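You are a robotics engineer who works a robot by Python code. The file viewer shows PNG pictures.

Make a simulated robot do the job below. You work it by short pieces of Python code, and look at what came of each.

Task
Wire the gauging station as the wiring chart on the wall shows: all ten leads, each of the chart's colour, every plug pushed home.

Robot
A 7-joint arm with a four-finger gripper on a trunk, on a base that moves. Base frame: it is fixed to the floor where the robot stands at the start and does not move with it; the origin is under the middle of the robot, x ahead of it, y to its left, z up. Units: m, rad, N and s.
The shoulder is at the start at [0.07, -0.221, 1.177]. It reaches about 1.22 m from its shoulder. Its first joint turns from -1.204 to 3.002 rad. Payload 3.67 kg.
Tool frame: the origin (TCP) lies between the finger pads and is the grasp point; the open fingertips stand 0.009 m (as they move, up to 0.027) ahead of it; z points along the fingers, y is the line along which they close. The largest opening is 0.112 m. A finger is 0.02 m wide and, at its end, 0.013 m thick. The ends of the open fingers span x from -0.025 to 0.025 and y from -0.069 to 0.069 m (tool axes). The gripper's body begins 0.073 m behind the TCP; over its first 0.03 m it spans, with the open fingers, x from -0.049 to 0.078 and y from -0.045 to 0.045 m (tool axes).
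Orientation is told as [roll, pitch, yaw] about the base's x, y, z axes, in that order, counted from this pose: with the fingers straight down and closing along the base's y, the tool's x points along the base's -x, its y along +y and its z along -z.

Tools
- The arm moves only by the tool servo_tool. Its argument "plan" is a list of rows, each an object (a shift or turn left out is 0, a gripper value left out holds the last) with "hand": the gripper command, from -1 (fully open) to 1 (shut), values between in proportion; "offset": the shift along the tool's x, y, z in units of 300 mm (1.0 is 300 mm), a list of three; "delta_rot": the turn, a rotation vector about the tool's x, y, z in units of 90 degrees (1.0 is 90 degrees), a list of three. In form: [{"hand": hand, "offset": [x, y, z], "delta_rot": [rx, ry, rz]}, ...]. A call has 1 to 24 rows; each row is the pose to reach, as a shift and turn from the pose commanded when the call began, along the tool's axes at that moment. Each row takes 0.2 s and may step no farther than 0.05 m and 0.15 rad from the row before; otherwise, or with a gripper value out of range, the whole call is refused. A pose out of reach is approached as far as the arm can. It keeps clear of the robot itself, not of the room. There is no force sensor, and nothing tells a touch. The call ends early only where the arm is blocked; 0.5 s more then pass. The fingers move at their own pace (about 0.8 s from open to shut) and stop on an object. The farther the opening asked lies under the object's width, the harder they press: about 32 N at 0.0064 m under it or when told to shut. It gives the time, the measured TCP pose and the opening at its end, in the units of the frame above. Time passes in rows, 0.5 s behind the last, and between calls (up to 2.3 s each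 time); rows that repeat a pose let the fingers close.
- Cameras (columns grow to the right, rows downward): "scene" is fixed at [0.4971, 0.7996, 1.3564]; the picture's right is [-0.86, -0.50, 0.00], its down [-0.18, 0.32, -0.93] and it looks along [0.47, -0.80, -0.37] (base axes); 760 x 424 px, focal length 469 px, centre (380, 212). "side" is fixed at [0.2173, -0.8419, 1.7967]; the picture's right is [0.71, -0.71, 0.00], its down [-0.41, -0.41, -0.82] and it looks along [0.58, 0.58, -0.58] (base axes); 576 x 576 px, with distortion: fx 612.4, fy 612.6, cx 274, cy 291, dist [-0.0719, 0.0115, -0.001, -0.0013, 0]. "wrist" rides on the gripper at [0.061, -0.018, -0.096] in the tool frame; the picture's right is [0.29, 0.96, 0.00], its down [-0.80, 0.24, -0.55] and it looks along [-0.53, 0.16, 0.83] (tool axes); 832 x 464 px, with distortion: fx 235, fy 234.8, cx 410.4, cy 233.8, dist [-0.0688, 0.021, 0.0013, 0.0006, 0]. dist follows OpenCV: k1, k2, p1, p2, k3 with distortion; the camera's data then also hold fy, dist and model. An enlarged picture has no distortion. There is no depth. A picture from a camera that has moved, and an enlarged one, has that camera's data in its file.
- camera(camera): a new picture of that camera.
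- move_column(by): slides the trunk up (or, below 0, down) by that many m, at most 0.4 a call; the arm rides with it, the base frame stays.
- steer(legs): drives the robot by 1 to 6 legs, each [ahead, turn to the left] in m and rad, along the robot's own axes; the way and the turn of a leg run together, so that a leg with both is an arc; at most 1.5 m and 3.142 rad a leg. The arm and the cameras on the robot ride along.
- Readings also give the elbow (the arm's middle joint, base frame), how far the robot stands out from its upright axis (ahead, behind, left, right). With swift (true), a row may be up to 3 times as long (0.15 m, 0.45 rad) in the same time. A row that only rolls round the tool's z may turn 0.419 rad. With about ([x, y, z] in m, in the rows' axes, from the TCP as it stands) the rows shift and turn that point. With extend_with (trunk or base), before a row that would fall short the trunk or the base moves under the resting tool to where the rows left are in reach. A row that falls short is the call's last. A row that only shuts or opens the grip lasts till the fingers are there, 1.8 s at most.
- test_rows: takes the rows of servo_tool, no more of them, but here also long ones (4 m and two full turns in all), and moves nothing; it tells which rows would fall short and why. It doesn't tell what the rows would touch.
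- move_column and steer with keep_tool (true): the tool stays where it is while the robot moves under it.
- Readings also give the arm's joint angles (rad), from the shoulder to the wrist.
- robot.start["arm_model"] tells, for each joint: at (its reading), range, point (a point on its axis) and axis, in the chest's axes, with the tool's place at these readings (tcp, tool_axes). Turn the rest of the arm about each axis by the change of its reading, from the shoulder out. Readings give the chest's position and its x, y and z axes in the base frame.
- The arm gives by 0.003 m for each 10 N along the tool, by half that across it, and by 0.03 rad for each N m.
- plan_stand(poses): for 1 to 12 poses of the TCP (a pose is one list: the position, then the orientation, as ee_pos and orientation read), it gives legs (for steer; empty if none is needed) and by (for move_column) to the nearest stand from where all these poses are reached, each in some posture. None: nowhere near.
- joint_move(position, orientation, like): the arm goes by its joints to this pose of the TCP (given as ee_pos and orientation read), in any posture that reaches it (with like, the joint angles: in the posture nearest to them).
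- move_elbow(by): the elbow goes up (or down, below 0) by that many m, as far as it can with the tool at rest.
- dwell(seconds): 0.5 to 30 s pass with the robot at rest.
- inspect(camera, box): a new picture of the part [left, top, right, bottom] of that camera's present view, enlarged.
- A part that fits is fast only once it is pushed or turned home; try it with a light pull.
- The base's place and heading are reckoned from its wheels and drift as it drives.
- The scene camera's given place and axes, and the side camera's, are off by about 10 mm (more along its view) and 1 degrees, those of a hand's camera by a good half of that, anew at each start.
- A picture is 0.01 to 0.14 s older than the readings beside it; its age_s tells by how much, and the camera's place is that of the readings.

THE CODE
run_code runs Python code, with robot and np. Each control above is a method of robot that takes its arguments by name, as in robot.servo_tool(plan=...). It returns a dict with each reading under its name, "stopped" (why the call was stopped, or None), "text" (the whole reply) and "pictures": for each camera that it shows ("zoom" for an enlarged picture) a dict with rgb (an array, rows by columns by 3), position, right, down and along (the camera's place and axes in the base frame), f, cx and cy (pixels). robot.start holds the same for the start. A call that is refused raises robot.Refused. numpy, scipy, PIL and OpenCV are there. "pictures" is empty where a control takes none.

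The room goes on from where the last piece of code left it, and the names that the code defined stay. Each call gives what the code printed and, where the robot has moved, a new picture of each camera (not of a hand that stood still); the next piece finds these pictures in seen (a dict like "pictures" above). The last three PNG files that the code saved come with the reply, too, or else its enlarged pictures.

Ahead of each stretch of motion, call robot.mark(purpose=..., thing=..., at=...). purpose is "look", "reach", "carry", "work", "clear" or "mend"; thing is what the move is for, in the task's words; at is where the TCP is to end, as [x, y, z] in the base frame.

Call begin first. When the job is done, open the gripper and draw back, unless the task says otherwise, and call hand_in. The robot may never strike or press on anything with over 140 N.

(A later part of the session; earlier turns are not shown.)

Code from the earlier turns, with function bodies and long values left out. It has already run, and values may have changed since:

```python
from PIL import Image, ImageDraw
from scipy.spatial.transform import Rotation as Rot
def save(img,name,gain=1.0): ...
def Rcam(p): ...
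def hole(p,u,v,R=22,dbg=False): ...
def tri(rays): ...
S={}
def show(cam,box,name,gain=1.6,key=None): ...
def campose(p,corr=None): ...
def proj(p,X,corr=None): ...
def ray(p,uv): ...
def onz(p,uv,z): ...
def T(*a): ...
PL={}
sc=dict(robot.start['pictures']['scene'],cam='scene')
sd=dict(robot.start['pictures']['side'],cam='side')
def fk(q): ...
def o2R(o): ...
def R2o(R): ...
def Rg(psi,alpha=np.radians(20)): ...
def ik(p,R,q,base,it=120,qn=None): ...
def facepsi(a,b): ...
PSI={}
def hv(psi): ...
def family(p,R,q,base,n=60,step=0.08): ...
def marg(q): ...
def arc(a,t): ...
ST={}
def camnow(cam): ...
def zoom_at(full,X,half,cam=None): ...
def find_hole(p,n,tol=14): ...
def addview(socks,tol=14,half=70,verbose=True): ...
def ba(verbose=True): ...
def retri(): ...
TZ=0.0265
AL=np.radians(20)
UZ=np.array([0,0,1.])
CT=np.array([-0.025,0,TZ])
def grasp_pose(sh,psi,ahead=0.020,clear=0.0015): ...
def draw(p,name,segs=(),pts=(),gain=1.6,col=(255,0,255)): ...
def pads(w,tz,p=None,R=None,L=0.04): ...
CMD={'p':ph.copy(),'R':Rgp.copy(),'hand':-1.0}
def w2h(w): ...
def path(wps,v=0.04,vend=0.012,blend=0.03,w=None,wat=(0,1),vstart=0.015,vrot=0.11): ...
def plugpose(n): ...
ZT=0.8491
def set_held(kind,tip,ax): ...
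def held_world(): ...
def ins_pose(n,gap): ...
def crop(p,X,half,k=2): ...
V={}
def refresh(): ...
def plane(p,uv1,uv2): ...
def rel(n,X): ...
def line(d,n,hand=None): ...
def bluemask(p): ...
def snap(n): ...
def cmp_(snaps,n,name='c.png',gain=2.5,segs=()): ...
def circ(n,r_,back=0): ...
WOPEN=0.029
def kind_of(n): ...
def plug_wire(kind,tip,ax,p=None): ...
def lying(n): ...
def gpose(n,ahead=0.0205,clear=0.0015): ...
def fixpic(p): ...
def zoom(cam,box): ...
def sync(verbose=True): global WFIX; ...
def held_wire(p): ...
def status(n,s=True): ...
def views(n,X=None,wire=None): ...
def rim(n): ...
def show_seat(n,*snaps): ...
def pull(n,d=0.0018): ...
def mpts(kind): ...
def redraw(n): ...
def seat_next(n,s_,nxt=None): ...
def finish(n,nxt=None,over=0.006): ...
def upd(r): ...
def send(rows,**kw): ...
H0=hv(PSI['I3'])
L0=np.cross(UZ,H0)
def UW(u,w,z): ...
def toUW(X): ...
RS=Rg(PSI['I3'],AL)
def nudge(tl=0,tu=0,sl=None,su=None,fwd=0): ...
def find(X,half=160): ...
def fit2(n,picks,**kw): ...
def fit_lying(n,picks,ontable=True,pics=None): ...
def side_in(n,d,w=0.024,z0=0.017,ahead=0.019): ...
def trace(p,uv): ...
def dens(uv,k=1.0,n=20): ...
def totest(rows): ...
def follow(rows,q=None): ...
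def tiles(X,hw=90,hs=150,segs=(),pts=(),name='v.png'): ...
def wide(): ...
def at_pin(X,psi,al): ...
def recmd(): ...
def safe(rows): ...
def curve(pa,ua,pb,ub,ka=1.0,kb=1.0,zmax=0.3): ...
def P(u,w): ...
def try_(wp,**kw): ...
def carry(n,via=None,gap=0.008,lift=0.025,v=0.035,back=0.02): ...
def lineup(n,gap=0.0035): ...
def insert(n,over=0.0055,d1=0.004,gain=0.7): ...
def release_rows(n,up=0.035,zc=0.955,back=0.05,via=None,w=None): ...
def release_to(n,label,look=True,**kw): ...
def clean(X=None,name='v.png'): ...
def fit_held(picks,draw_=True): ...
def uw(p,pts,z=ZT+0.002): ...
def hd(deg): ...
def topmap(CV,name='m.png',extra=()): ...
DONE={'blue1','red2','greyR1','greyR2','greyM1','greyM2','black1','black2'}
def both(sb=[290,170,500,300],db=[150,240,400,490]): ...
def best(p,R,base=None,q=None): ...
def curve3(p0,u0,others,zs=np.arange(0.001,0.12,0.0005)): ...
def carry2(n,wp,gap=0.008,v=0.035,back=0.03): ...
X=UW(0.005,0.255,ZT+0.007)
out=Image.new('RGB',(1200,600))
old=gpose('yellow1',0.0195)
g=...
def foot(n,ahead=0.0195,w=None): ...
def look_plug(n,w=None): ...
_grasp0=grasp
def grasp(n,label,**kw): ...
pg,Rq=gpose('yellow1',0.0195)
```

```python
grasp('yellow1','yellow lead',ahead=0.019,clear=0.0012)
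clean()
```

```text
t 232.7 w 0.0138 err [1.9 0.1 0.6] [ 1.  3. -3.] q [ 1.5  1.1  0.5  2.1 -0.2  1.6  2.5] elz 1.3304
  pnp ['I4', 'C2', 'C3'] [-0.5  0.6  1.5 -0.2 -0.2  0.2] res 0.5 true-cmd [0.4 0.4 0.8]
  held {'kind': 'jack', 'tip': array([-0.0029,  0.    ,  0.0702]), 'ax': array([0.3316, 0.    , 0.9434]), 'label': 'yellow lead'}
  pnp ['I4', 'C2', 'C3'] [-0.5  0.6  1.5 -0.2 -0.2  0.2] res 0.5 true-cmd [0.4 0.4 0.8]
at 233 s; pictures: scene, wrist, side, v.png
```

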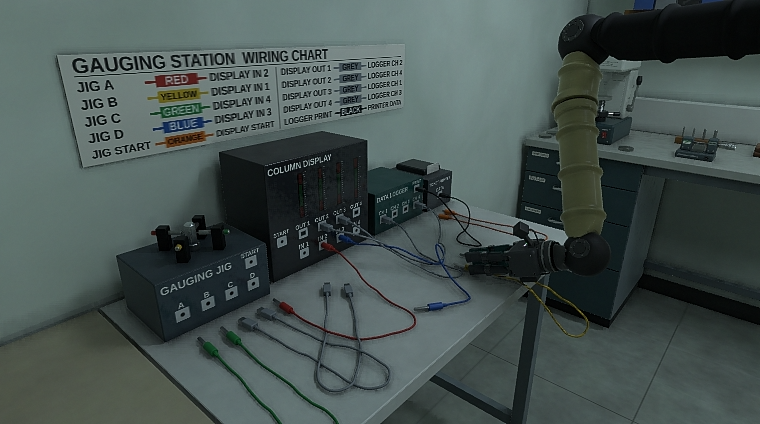

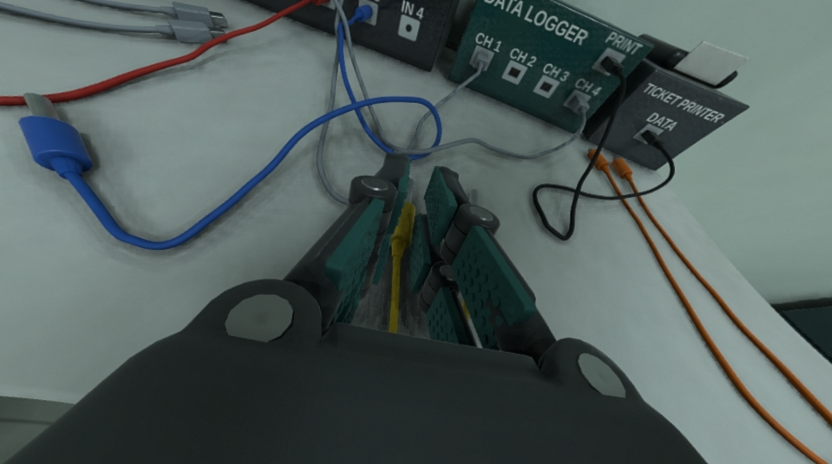

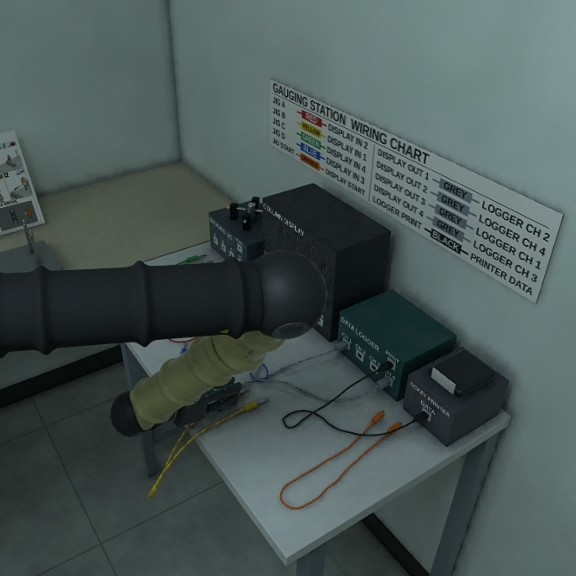

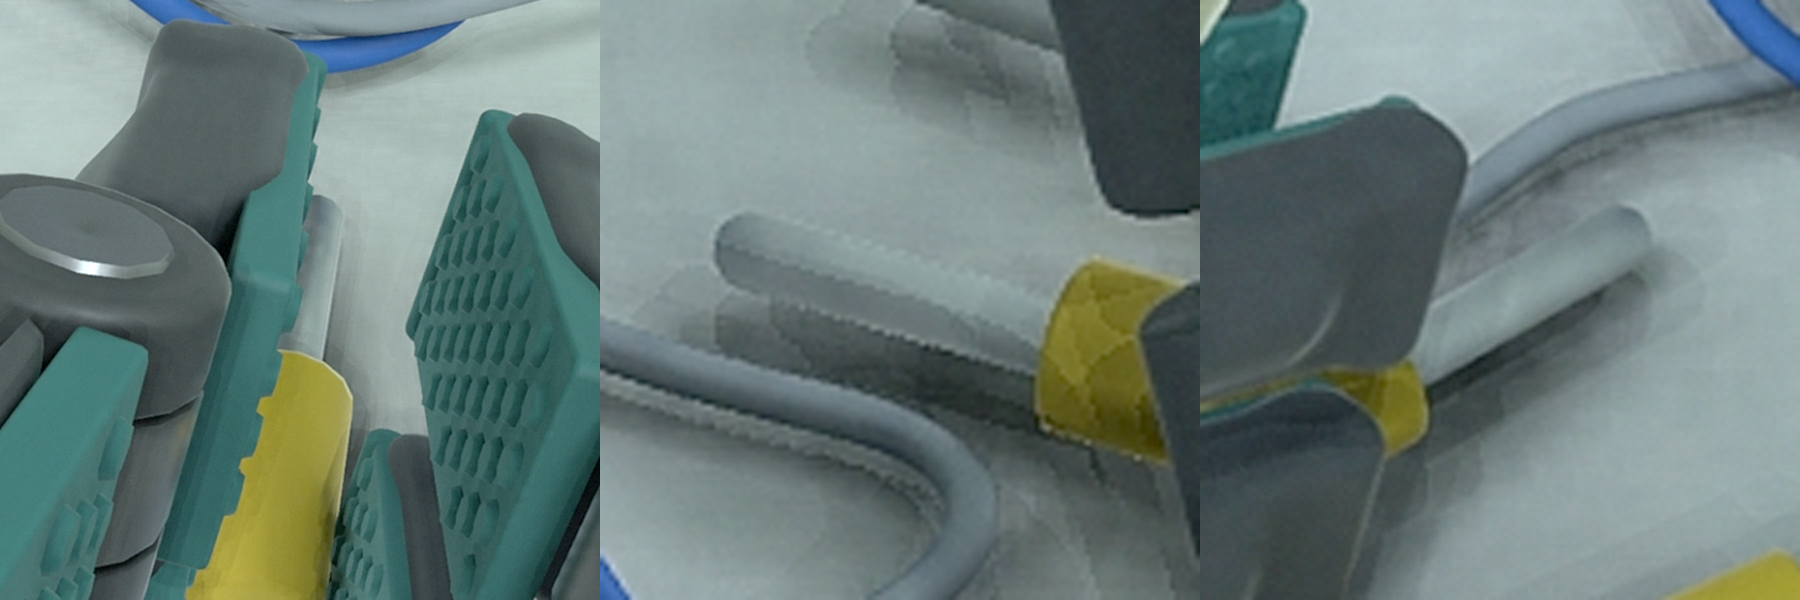

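```python
p=CMD['p']; R=CMD['R']
carry2('I1',[(p+0.085*UZ,R),(UW(0.17,0.28,0.975),RS),(UW(0.27,0.18,0.945),RS)])
DONE.add('yellow1'); wide()
```

```text
t 237.0 w 0.0138 err [ 0.6 -1.1  0.3] [ 5.  2. -4.] q [1.5 0.8 0.8 1.5 0.2 1.3 2.3] elz 1.3369
  pnp ['O1', 'DS', 'JS', 'JD', 'JC'] [-0.4 -0.6  0.3  0.   0.3  1. ] res 1.0 true-cmd [-0.8 -0.8  0.9]
  tip in,left,up mm [-8.6 -0.7  0.9] axis left,up deg [0.1 0. ] lag [-0.6 -0.9  0.9]
at 237 s; pictures: scene, wrist, side, v.png, a.png
```

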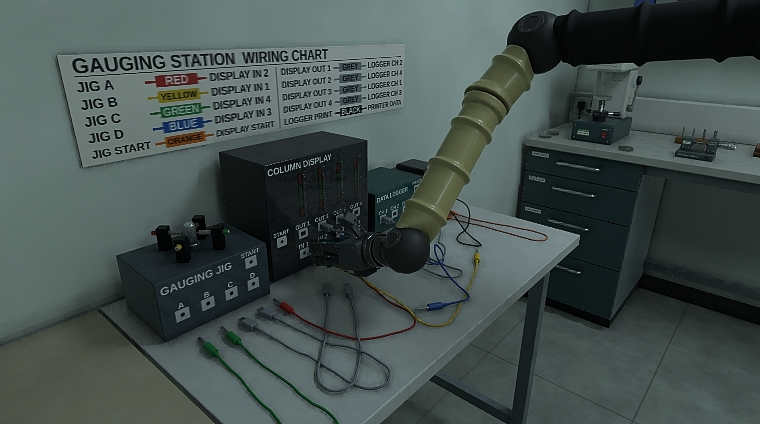

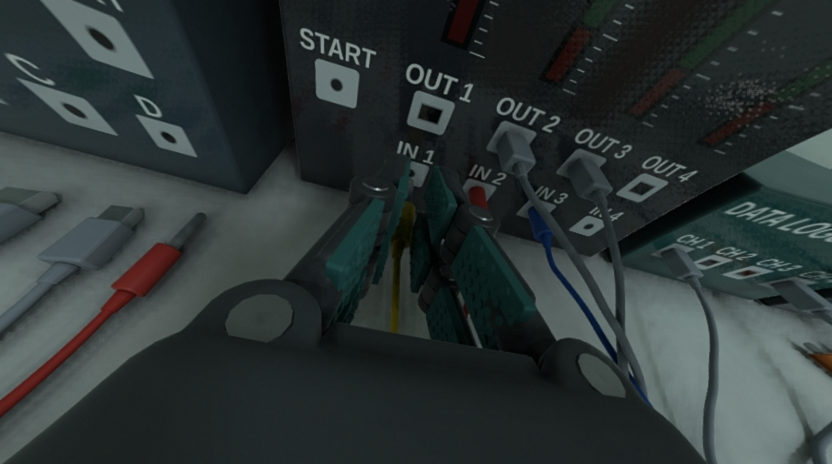

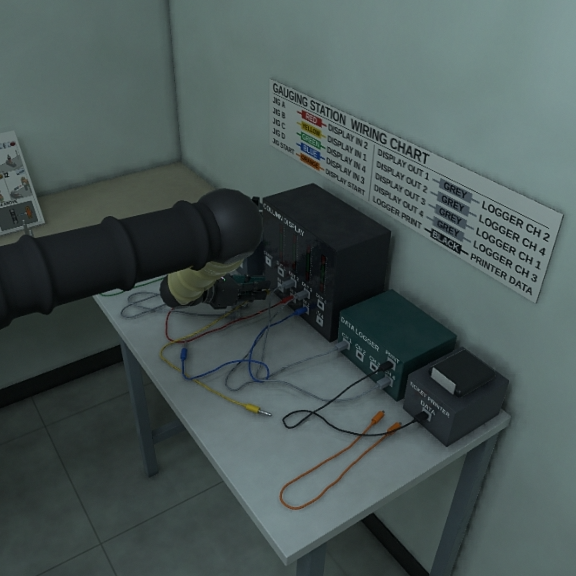

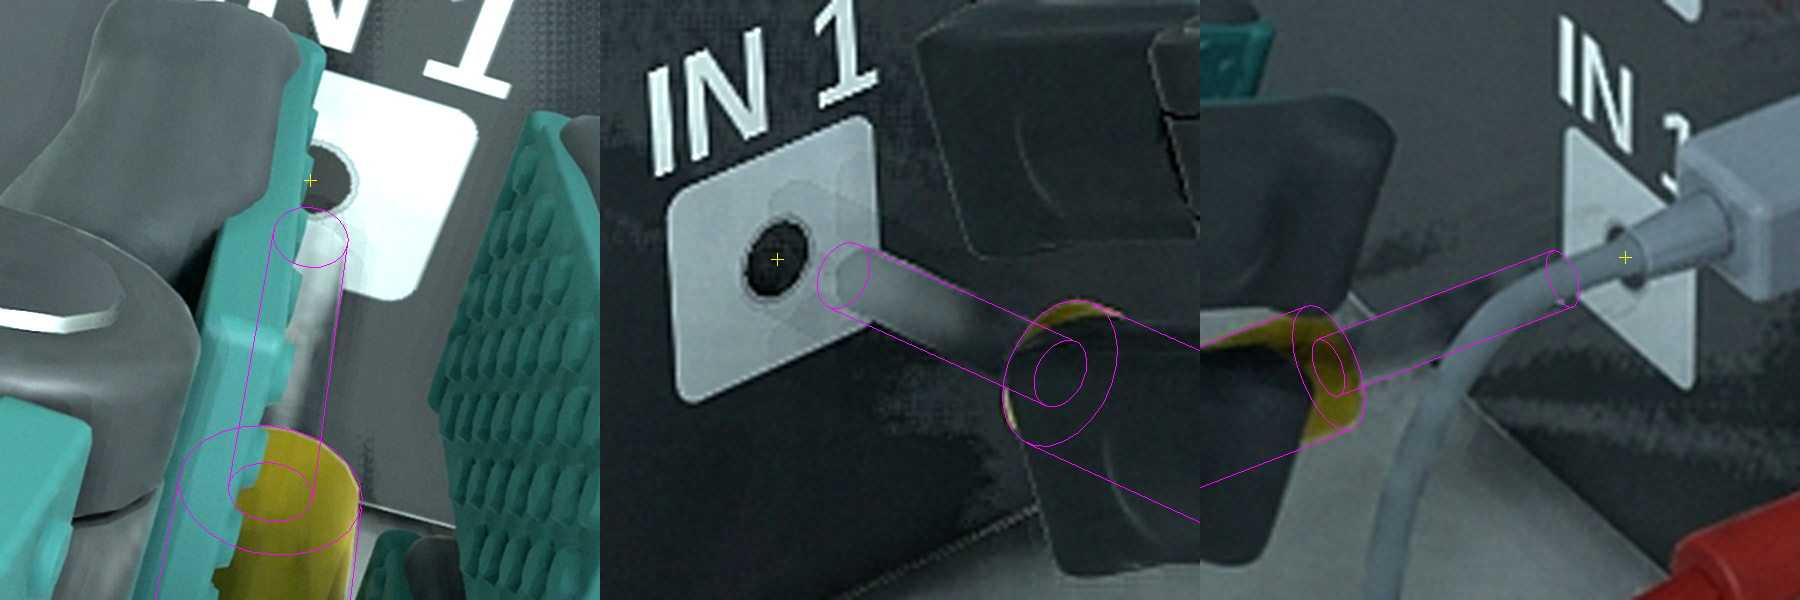

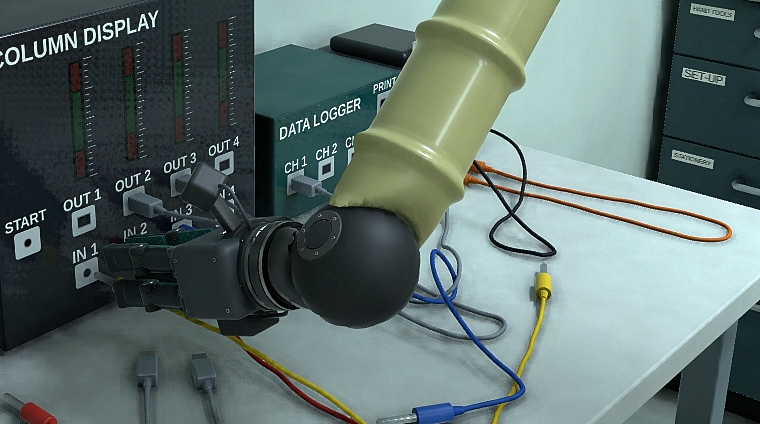

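```python
finish('I1',nxt='greyL2',over=0.0062)
both([230,230,520,400],[90,230,330,470])
```

```text
t 237.9 w 0.0138 err [ 0.5 -0.9  1.2] [ 6.  4. -4.] q [1.5 0.8 0.8 1.5 0.2 1.3 2.3] elz 1.3314
  pnp ['O1', 'DS', 'JS', 'JD', 'JC'] [-1.2 -0.8  1.9  1.3  0.2  1. ] res 1.7 true-cmd [-0.8 -0.6  0.8]
  tip in,left,up mm [4.  0.  0.1] axis left,up deg [ 0.1 -0.1] lag [-0.6 -0.7  0.8]
t 239.1 w 0.0138 err [-5.5  1.4  0.7] [-2.  9. -3.] q [1.5 0.7 0.8 1.4 0.2 1.2 2.3] elz 1.3293
  pnp ['DS', 'JD', 'I4'] [-1.   0.7  0.9  0.7  0.   0.9] res 0.4 true-cmd [-6.3  0.6  0.7]
  tip in,left,up mm [30.4 -0.1 -0.3] axis left,up deg [-0.  -0.3] lag [-6.3 -0.6  0.7]
t 239.9 w 0.0138 err [ 2.1 -0.2  0.5] [-1. -1. -1.] q [1.5 0.7 0.8 1.4 0.2 1.2 2.3] elz 1.329
  pnp ['DS', 'JD', 'I4'] [-0.4 -0.4  0.5  0.4  0.   1.5] res 0.5 true-cmd [ 1.3 -1.   0.4]
  tip in,left,up mm [30.3 -0.2  0.1] axis left,up deg [0.1 0.2] lag [ 1.4 -0.7  0.4]
at 240 s; pictures: scene, wrist, side, c.png, a.png, b.png
```

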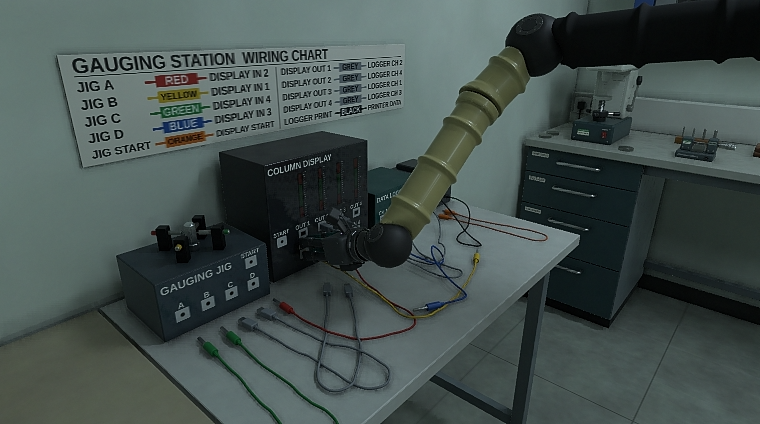

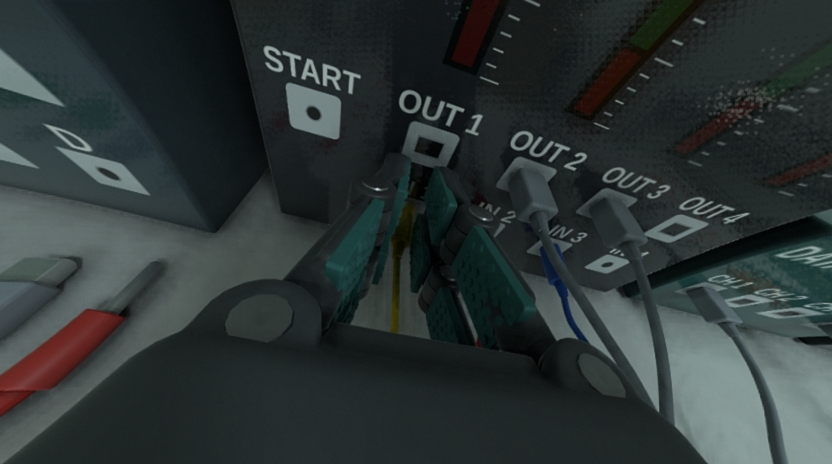

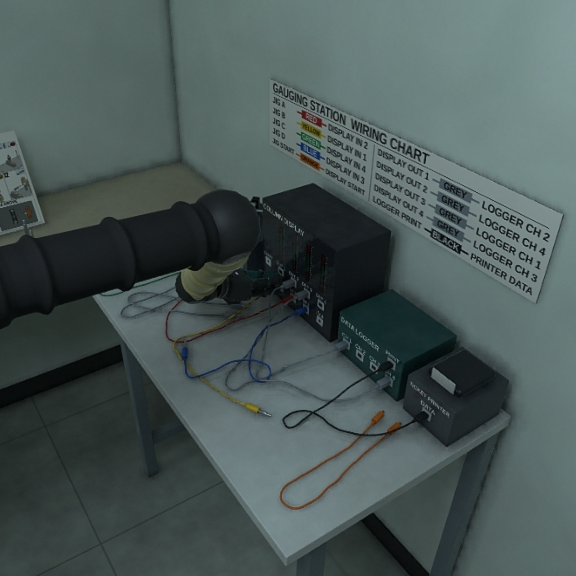

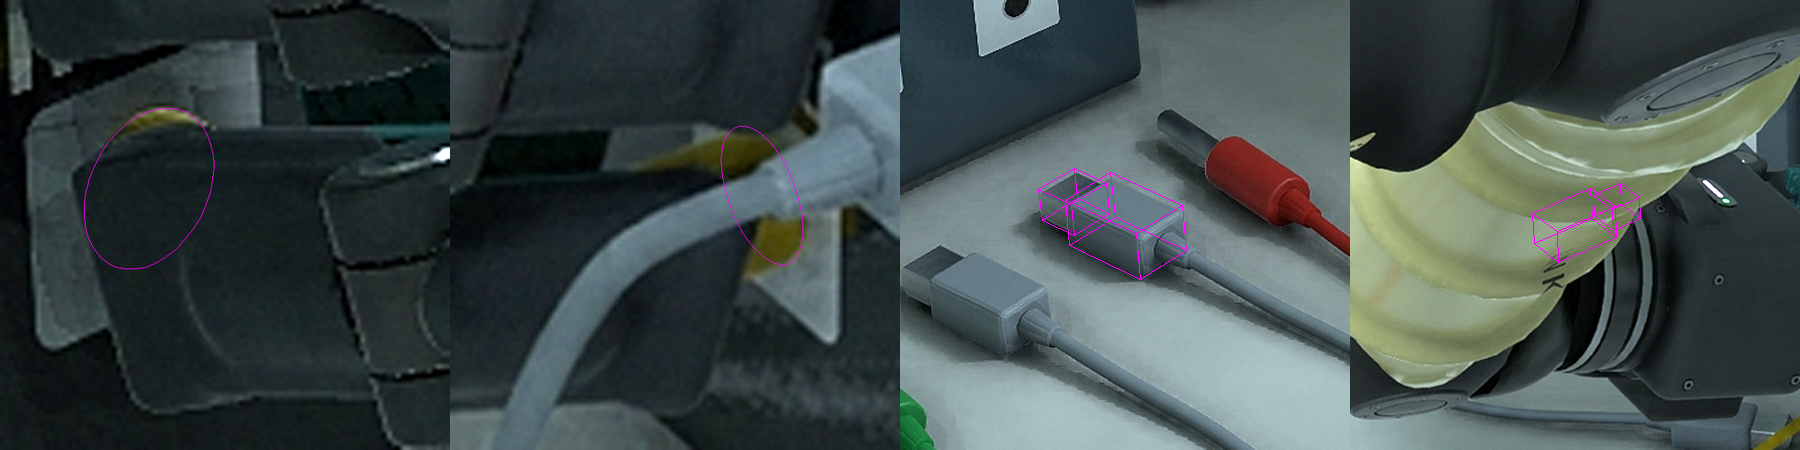

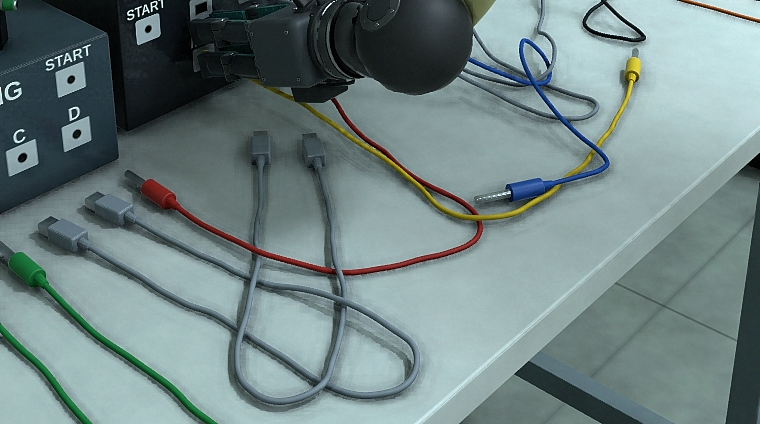

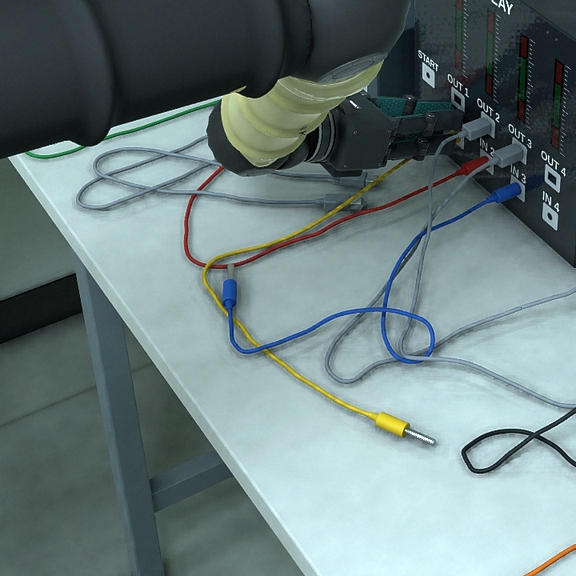

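```python
release_to('greyX1','grey lead',zc=0.965,w=0.027)
```

```text
t 241.2 w 0.0268 err [ 1.1  0.5 -0.2] [-1. -1. -2.] q [1.6 0.8 0.8 1.5 0.2 1.3 2.3] elz 1.3451
t 244.3 w 0.0268 err [-0.2 -0.   0.6] [ 2. -1.  4.] q [1.4 0.5 1.  1.1 0.8 1.8 2.4] elz 1.2731
  pnp ['JS', 'JD', 'DS', 'O1', 'O4'] [-0.6 -0.6  0.4  0.8 -0.2  0.1] res 0.8 true-cmd [-0.8 -0.1  1.3]
at 244 s; pictures: scene, wrist, side, v.png
```

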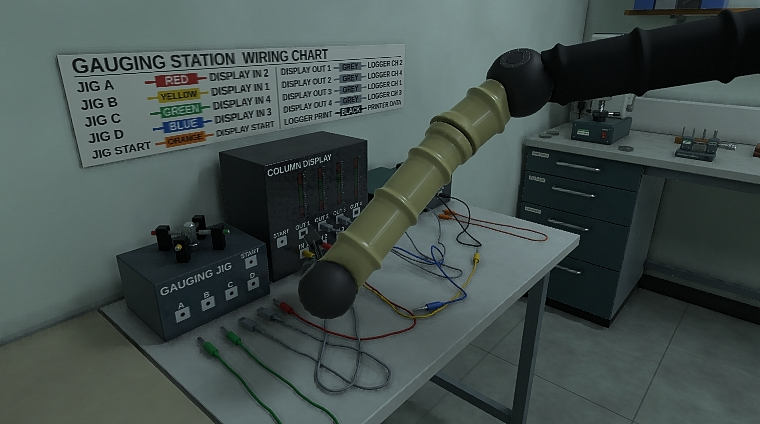

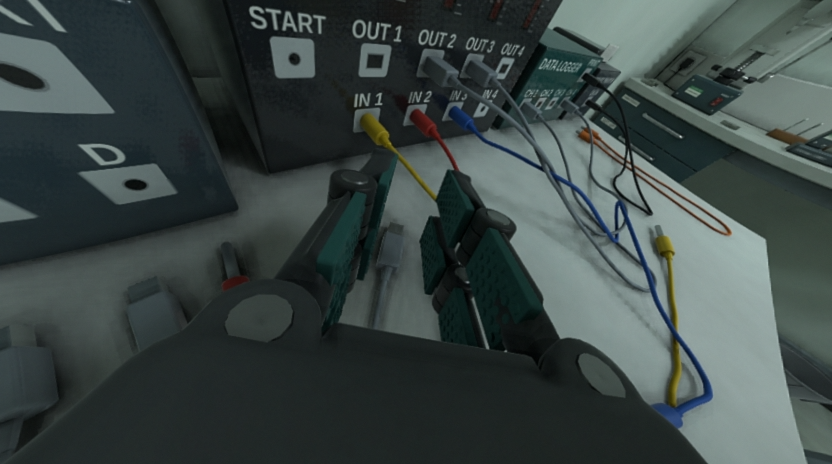

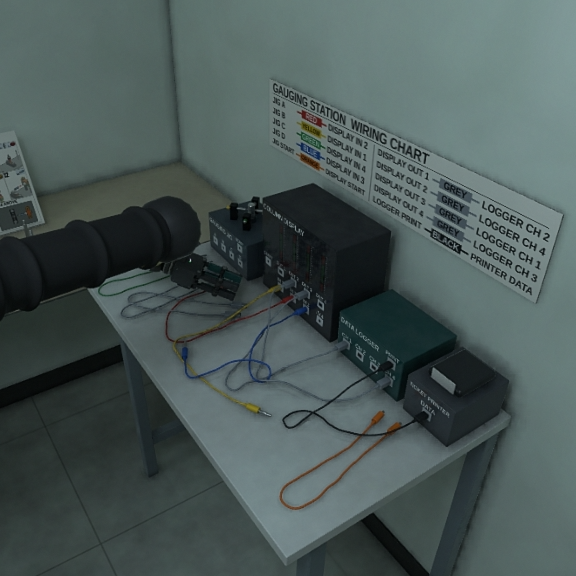

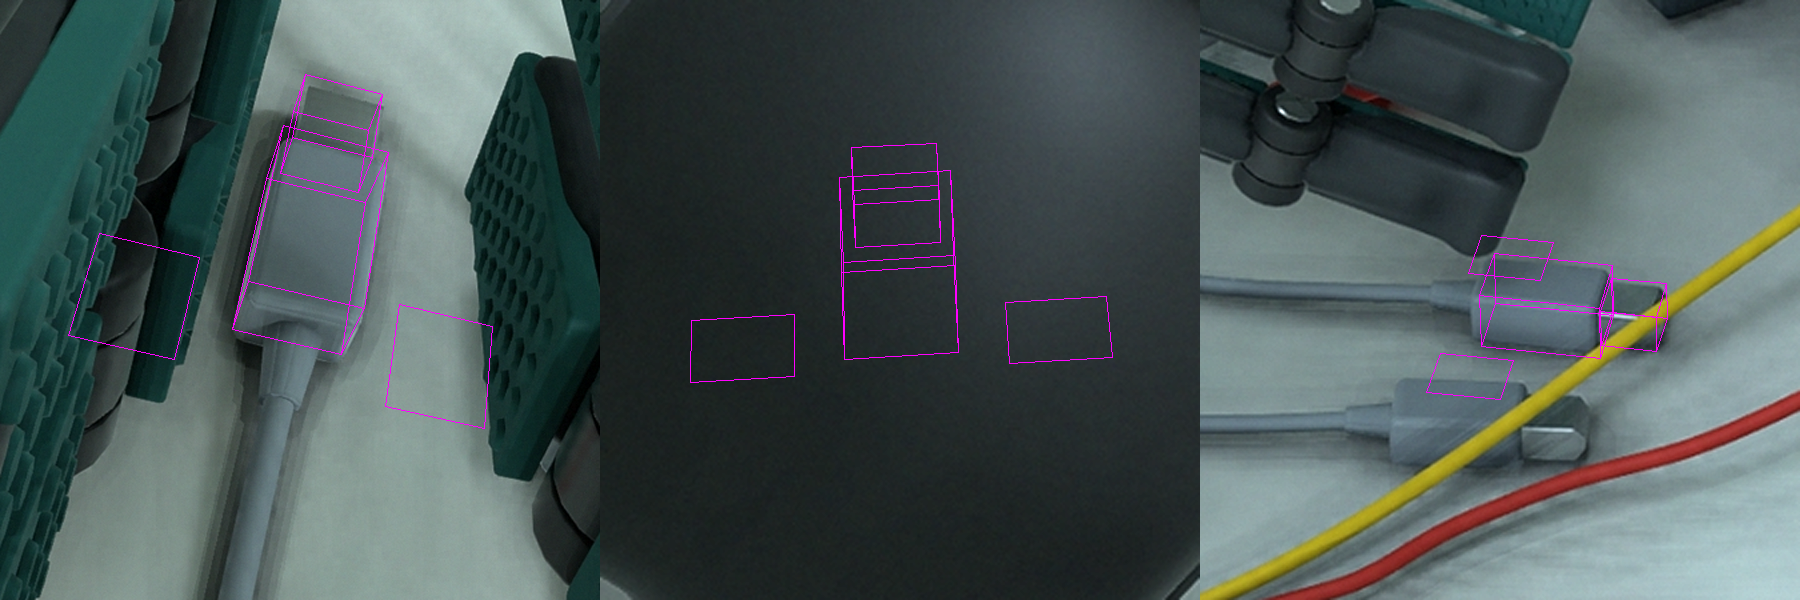

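```python
def shift(n,f=0,l=0,u=0):
    t,ax=lying(n); d=(f*ax+l*np.cross(UZ,ax)+u*UZ)/1000; PL[n]=(t+d,PL[n][1]+d)
shift('greyX1',f=-1.3)
grasp('greyX1','grey lead',ahead=0.019,clear=0.0012)
p=CMD['p']; R=CMD['R']
carry2('O1',[(p+0.035*UZ,R)],back=0.025)
DONE.add('greyX1'); both([230,230,520,400],[90,230,330,470])
```

```text
t 245.9 w 0.0165 err [ 0.9 -0.3  0.2] [-3. -2.  1.] q [1.3 0.4 1.  1.1 0.8 1.8 2.4] elz 1.2464
  pnp ['JD', 'I4', 'C3'] [-0.5 -0.6  0.6 -0.5 -0.   0.2] res 0.9 true-cmd [-1.8 -0.4  1.3]
  held {'kind': 'grey', 'tip': array([-0.0092,  0.    ,  0.0541]), 'ax': array([0.3334, 0.    , 0.9428]), 'label': 'grey lead'}
t 248.8 w 0.0159 err [ 1.1 -0.9  0.7] [ 1.  7. -3.] q [1.6 0.8 0.8 1.5 0.3 1.3 2.3] elz 1.3665
  pnp ['DS', 'JS', 'JD', 'O4', 'JC'] [-1.8  0.4  0.7  0.9  0.1  0.7] res 1.5 true-cmd [-1.1 -1.1  1.3]
  tip in,left,up mm [-9.  -1.4  1.1] axis left,up deg [-0.  -0.3] lag [-0.9 -1.3  1.3]
at 249 s; pictures: scene, wrist, side, v.png, a.png, b.png
```

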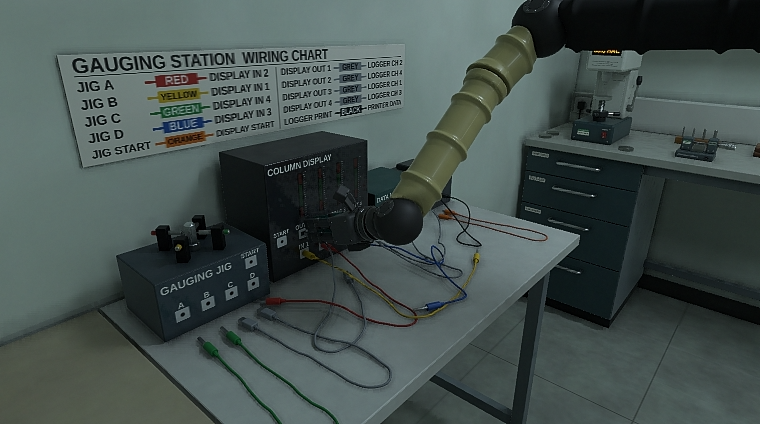

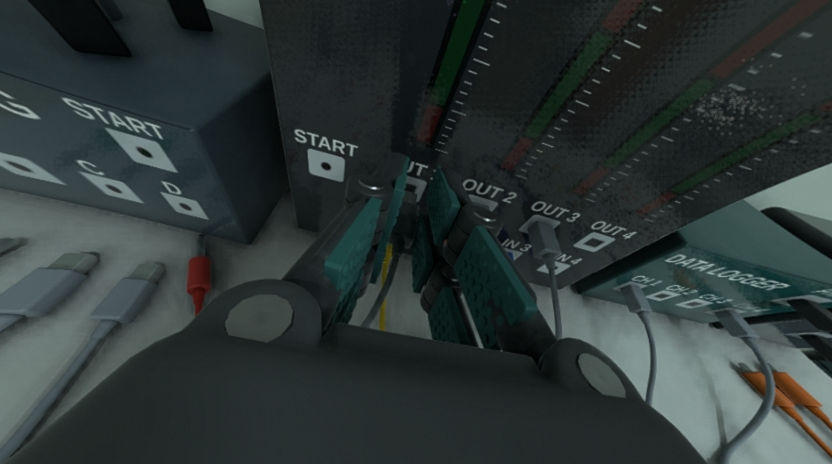

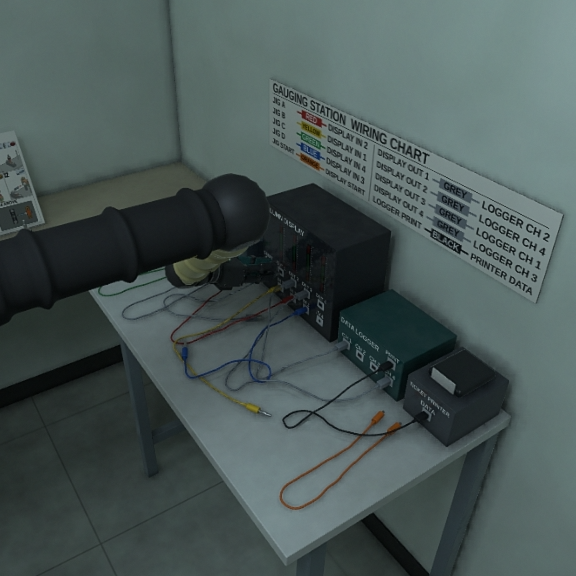

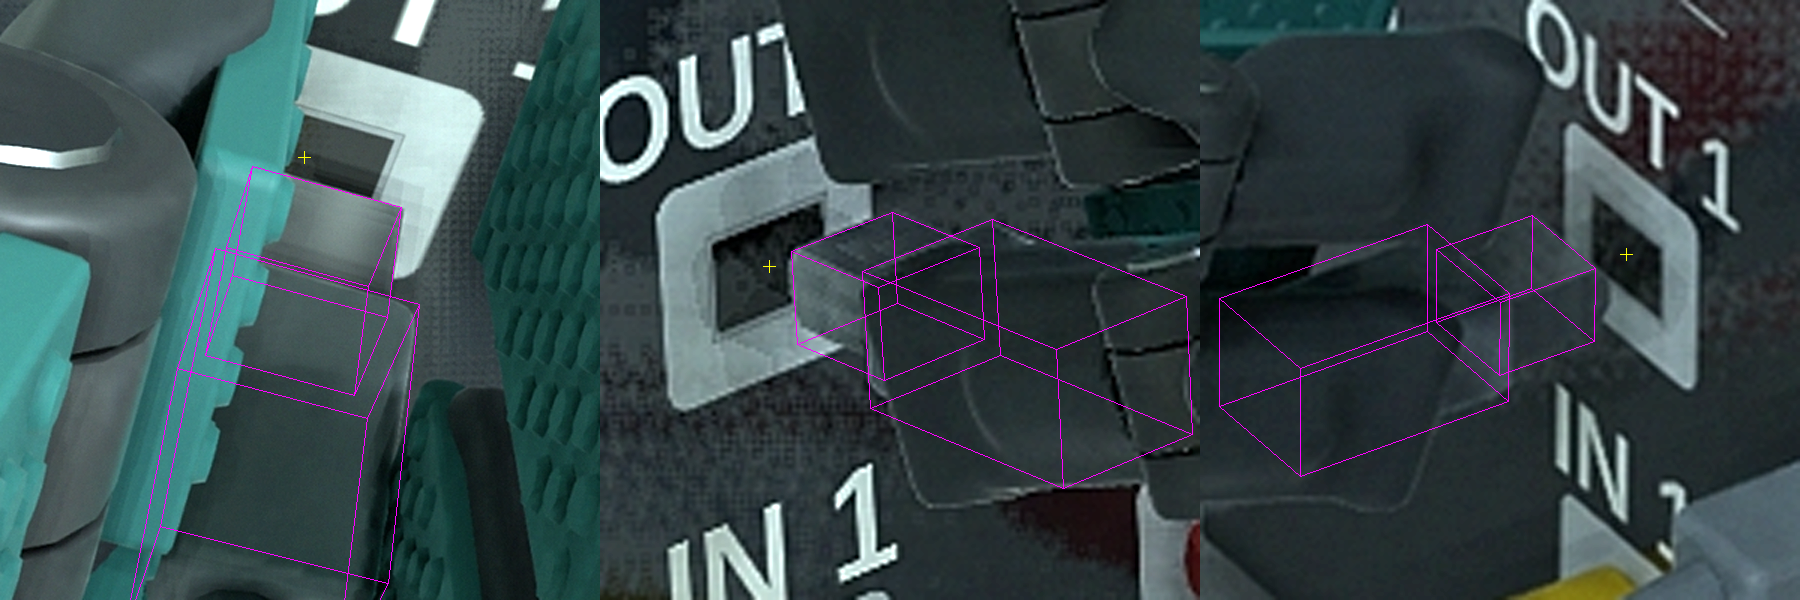

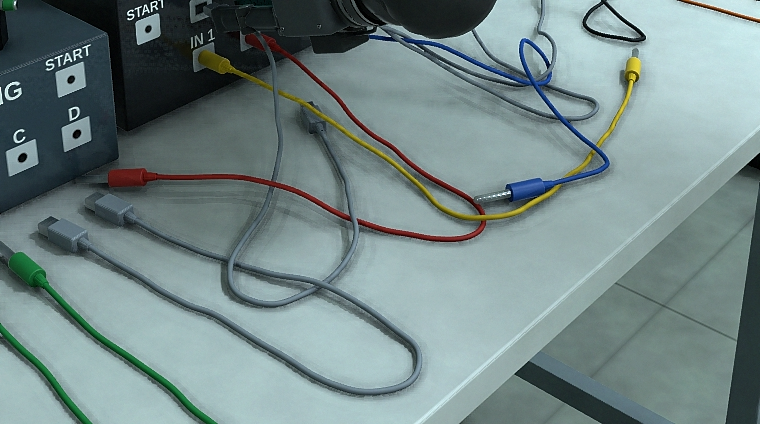

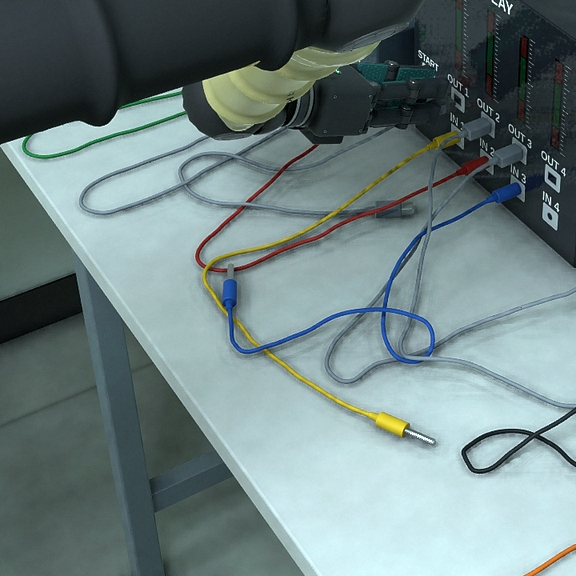

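```python
finish('O1',over=0.0062)
both([250,215,470,360],[130,240,330,440])
```

```text
t 249.8 w 0.0159 err [ 0.4  0.1 -0.6] [ 1. 11. -2.] q [1.6 0.8 0.8 1.5 0.3 1.3 2.3] elz 1.3602
  pnp ['DS', 'JS', 'JD', 'JC'] [-1.8  0.3  0.5  0.1  0.2  0.4] res 1.0 true-cmd [-2.7 -0.2  0.4]
  tip in,left,up mm [ 2.1  0.3 -0.6] axis left,up deg [-0.1 -0.5] lag [-2.7 -0.7  0.4]
t 250.6 w 0.0159 err [-5.8  0.3 -0.6] [-1. 18. -3.] q [1.6 0.8 0.8 1.5 0.3 1.2 2.2] elz 1.3609
  pnp ['DS', 'JS', 'JD', 'O4', 'JC'] [-0.5 -0.1  1.9  1.8 -0.3 -0.8] res 1.0 true-cmd [-7.4  0.7  0.5]
  tip in,left,up mm [11.3  0.4 -1. ] axis left,up deg [ 0. -1.] lag [-7.4 -0.6  0.5]
t 251.4 w 0.0159 err [ 3.3 -0.9 -0.1] [ 1.  5. -2.] q [1.6 0.8 0.8 1.5 0.3 1.2 2.3] elz 1.364
  pnp ['DS', 'JS', 'JD', 'O4', 'JC'] [-0.1 -0.2  1.8  0.9 -0.1  0.3] res 1.0 true-cmd [ 1.  -1.  -0.1]
  tip in,left,up mm [11.1  0.4 -0.9] axis left,up deg [ 0.1 -0.2] lag [ 1.2 -0.8 -0.1]
at 251 s; pictures: scene, wrist, side, c.png, a.png, b.png
```

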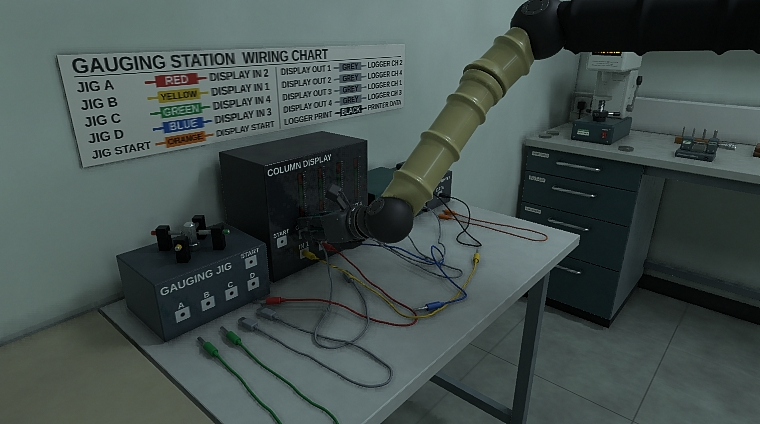

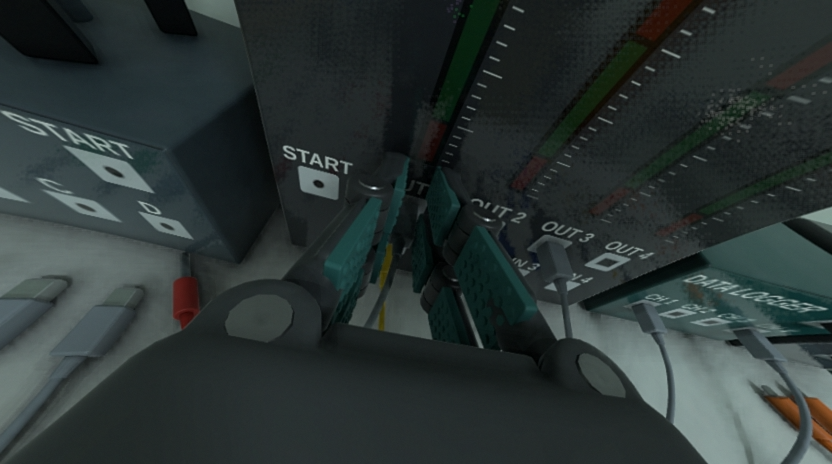

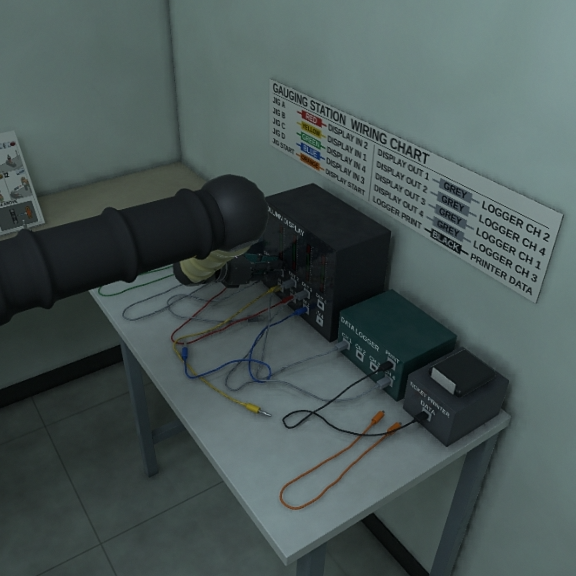

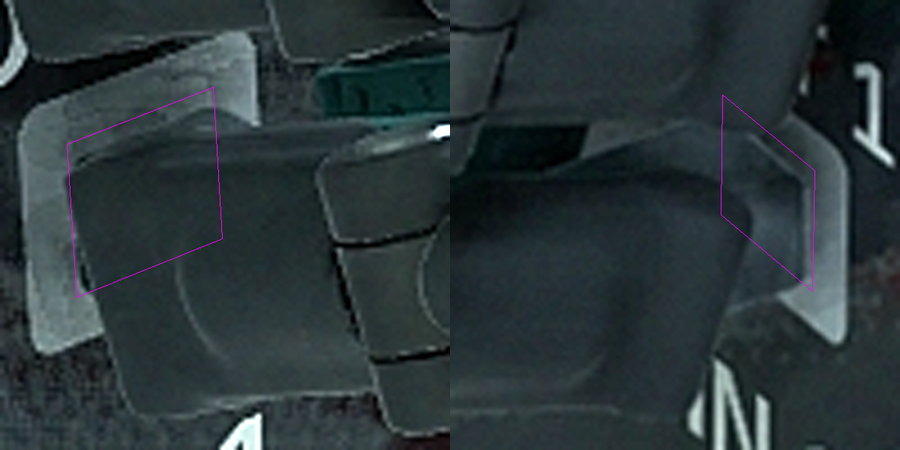

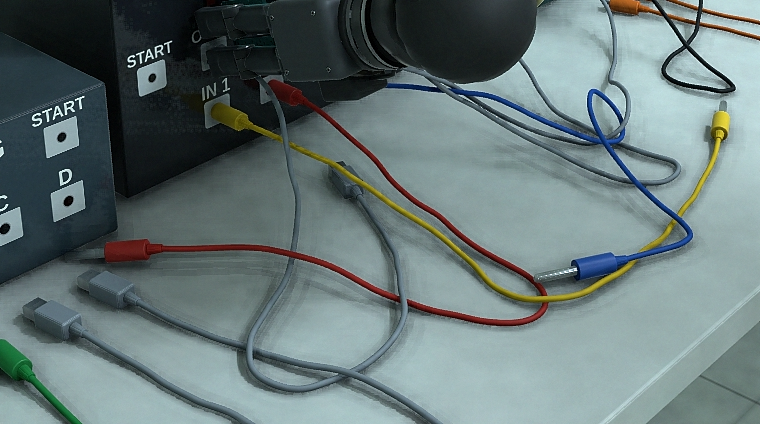

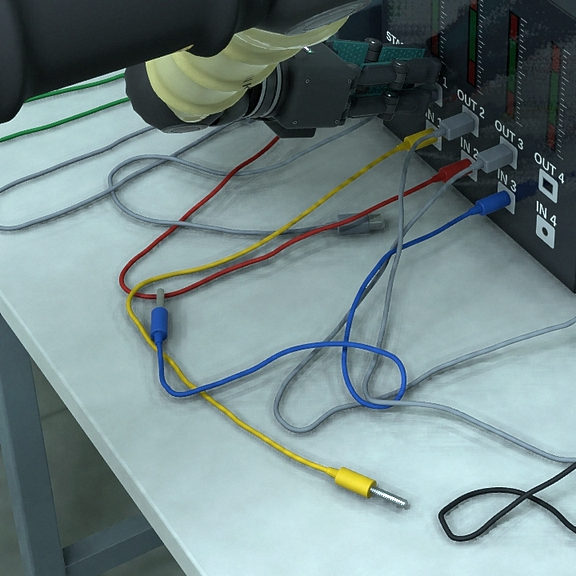

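```python
out=Image.new('RGB',(1350,450))
for i,n in enumerate(['O1','O2','O3']):
    X=S[n]-0.01*hv(PSI[n]); out.paste(draw(crop(zoom_at(sd,X,48),X,50,6),None,segs=rim(n),gain=2.6).resize((450,450),Image.LANCZOS),(450*i,0))
out.save('m.png')
Sx,Dx=V['S'],V['D']
CV={}
CV['Y']=curve3(Sx,[(262,130),(300,148),(340,170),(380,194),(420,220),(460,253),(490,285),(530,299),(580,293),(620,268),(660,238),(690,205),(710,165)],[(Dx,[(392,154),(360,176),(320,205),(280,232),(250,252),(200,266),(150,276),(131,295),(138,325),(170,365),(205,397),(250,432),(300,457),(325,468)])],np.arange(0.001,0.06,0.0005))
CV['r']=curve3(Sx,[(315,107),(350,136),(380,170),(405,198),(450,228),(500,260),(538,283),(545,305),(520,321),(470,320),(420,308),(380,293),(340,268),(300,256),(250,248),(180,248)],[(Dx,[(425,186),(380,205),(340,222),(300,238),(270,256),(220,277),(170,292),(135,295),(123,278),(140,255),(180,222),(210,195),(240,168),(275,140)])],np.arange(0.001,0.06,0.0005))
for k,c in CV.items(): print(k,c.round(0).astype(int).tolist())
X=onz(Sx,(343,178),ZT+0.007); print(toUW(X)); find(X,110)
```

```text
Y [[269, 46, 42, 0], [263, 81, 37, 0], [258, 117, 30, 0], [254, 152, 22, 1], [252, 188, 14, 1], [258, 230, 8, 0], [270, 266, 4, 1], [268, 297, 6, 0], [240, 316, 5, 0], [205, 323, 10, 0], [150, 320, 6, 0], [115, 321, 17, 0], [35, 291, 6, 0]]
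r [[215, 47, 40, 0], [221, 90, 33, 1], [230, 130, 23, 1], [238, 162, 15, 0], [284, 243, 44, 0], [279, 280, 33, 0], [271, 305, 23, 0], [264, 305, 3, 0], [288, 304, 3, 0], [307, 280, 2, 1], [320, 249, 4, 1], [329, 222, 8, 1], [335, 193, 17, 0], [346, 167, 20, 1], [360, 134, 20, 1], [387, 94, 16, 9]]
[0.237  0.0982 0.8561]
at 251 s; pictures: m.png, c.png
```

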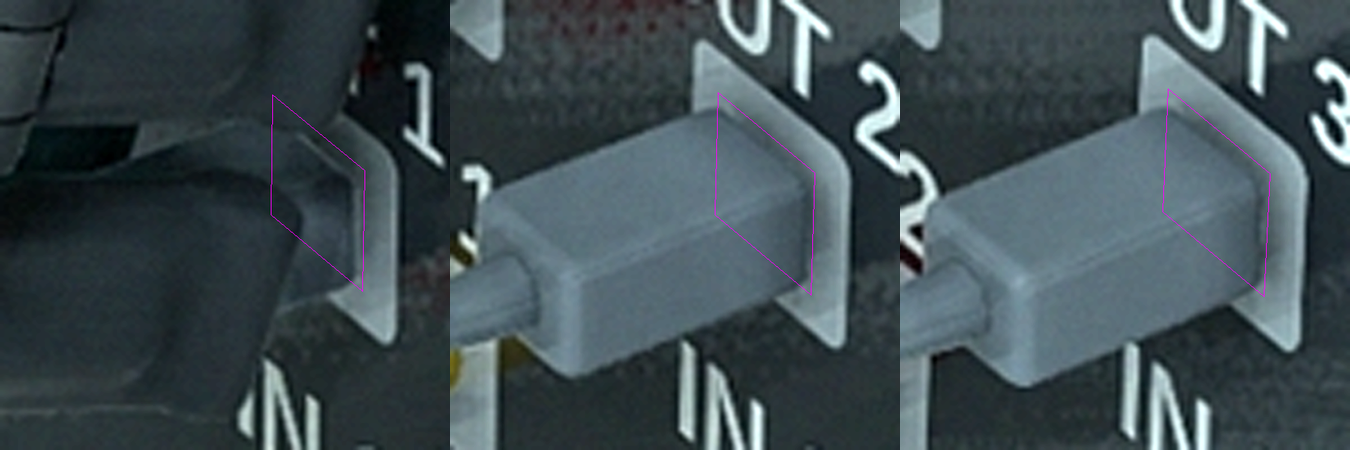

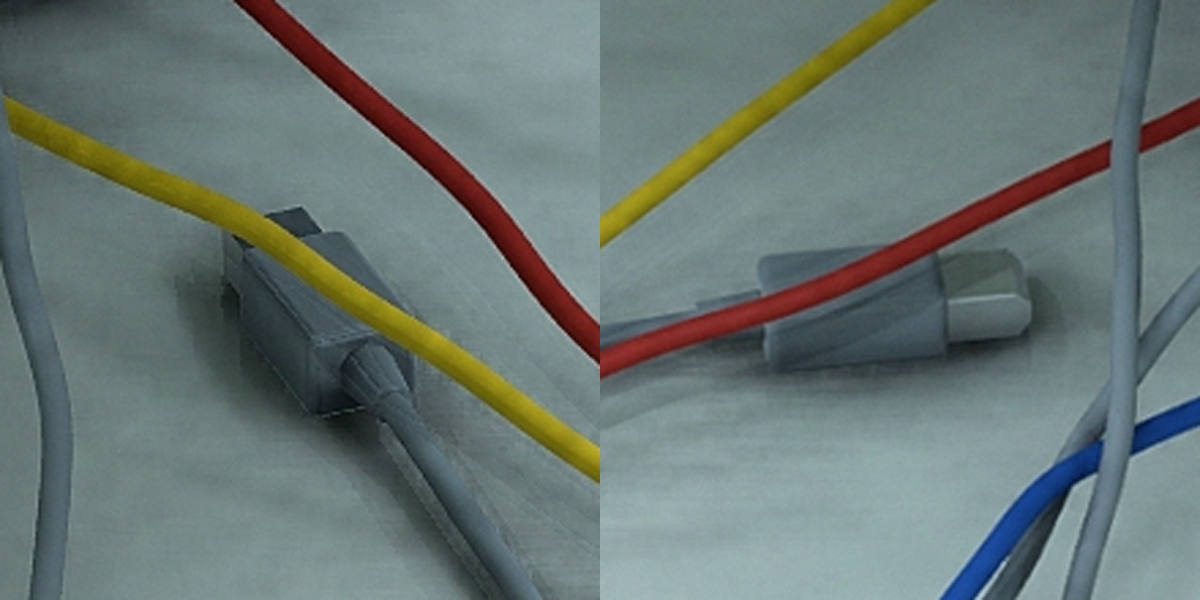

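```python
fit_lying('greyX2',[('s','e',395,412),('s','r',362,372),('s','tl',224,229),('s','tr',303,209),('d','tl',1012,251),('d','tr',1022,297),('d','e',697,315)])
n='greyX2'; t,ax=lying(n); print(toUW(t),toUW(PL[n][1]),np.degrees(np.arctan2(ax@L0,ax@H0)))
pg,Rq=gpose(n,0.019)
for nm,x,z in(('corner',-0.025,TZ),('low top',-0.005,TZ),('upper',0.025,TZ),('back',-0.025,-0.015)):
    print(nm,[((toUW(pg+Rq@np.array([x,y,z]))-[0,0,ZT])*1000).round(0).tolist() for y in(-0.0275,-0.0135,0,0.0135,0.0275)])
out=Image.new('RGB',(1200,600))
for i,k in enumerate('sd'): out.paste(draw(V[k],None,segs=plug_wire('grey',t,ax,V[k])+foot(n,0.019,0.025),gain=2),(600*i,0))
out.save('c.png')
```

```text
greyX2 tip [1.0358 0.0409 0.8553] uw [0.2289 0.0826] yaw,pitch [-35.6  -1.2] max res 1.8 zc 0.0068
[0.2289 0.0826 0.8553] [0.2499 0.1274 0.8564] -25.136039777105065
corner [[267.0, 99.0, 1.0], [254.0, 105.0, 1.0], [242.0, 111.0, 1.0], [230.0, 116.0, 1.0], [217.0, 122.0, 1.0]]
low top [[264.0, 93.0, 20.0], [251.0, 99.0, 20.0], [239.0, 104.0, 20.0], [227.0, 110.0, 20.0], [214.0, 116.0, 20.0]]
upper [[260.0, 83.0, 48.0], [247.0, 89.0, 48.0], [235.0, 95.0, 48.0], [223.0, 101.0, 48.0], [210.0, 107.0, 48.0]]
back [[284.0, 134.0, 16.0], [271.0, 140.0, 16.0], [259.0, 146.0, 16.0], [246.0, 152.0, 16.0], [234.0, 158.0, 16.0]]
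at 251 s; pictures: c.png
```

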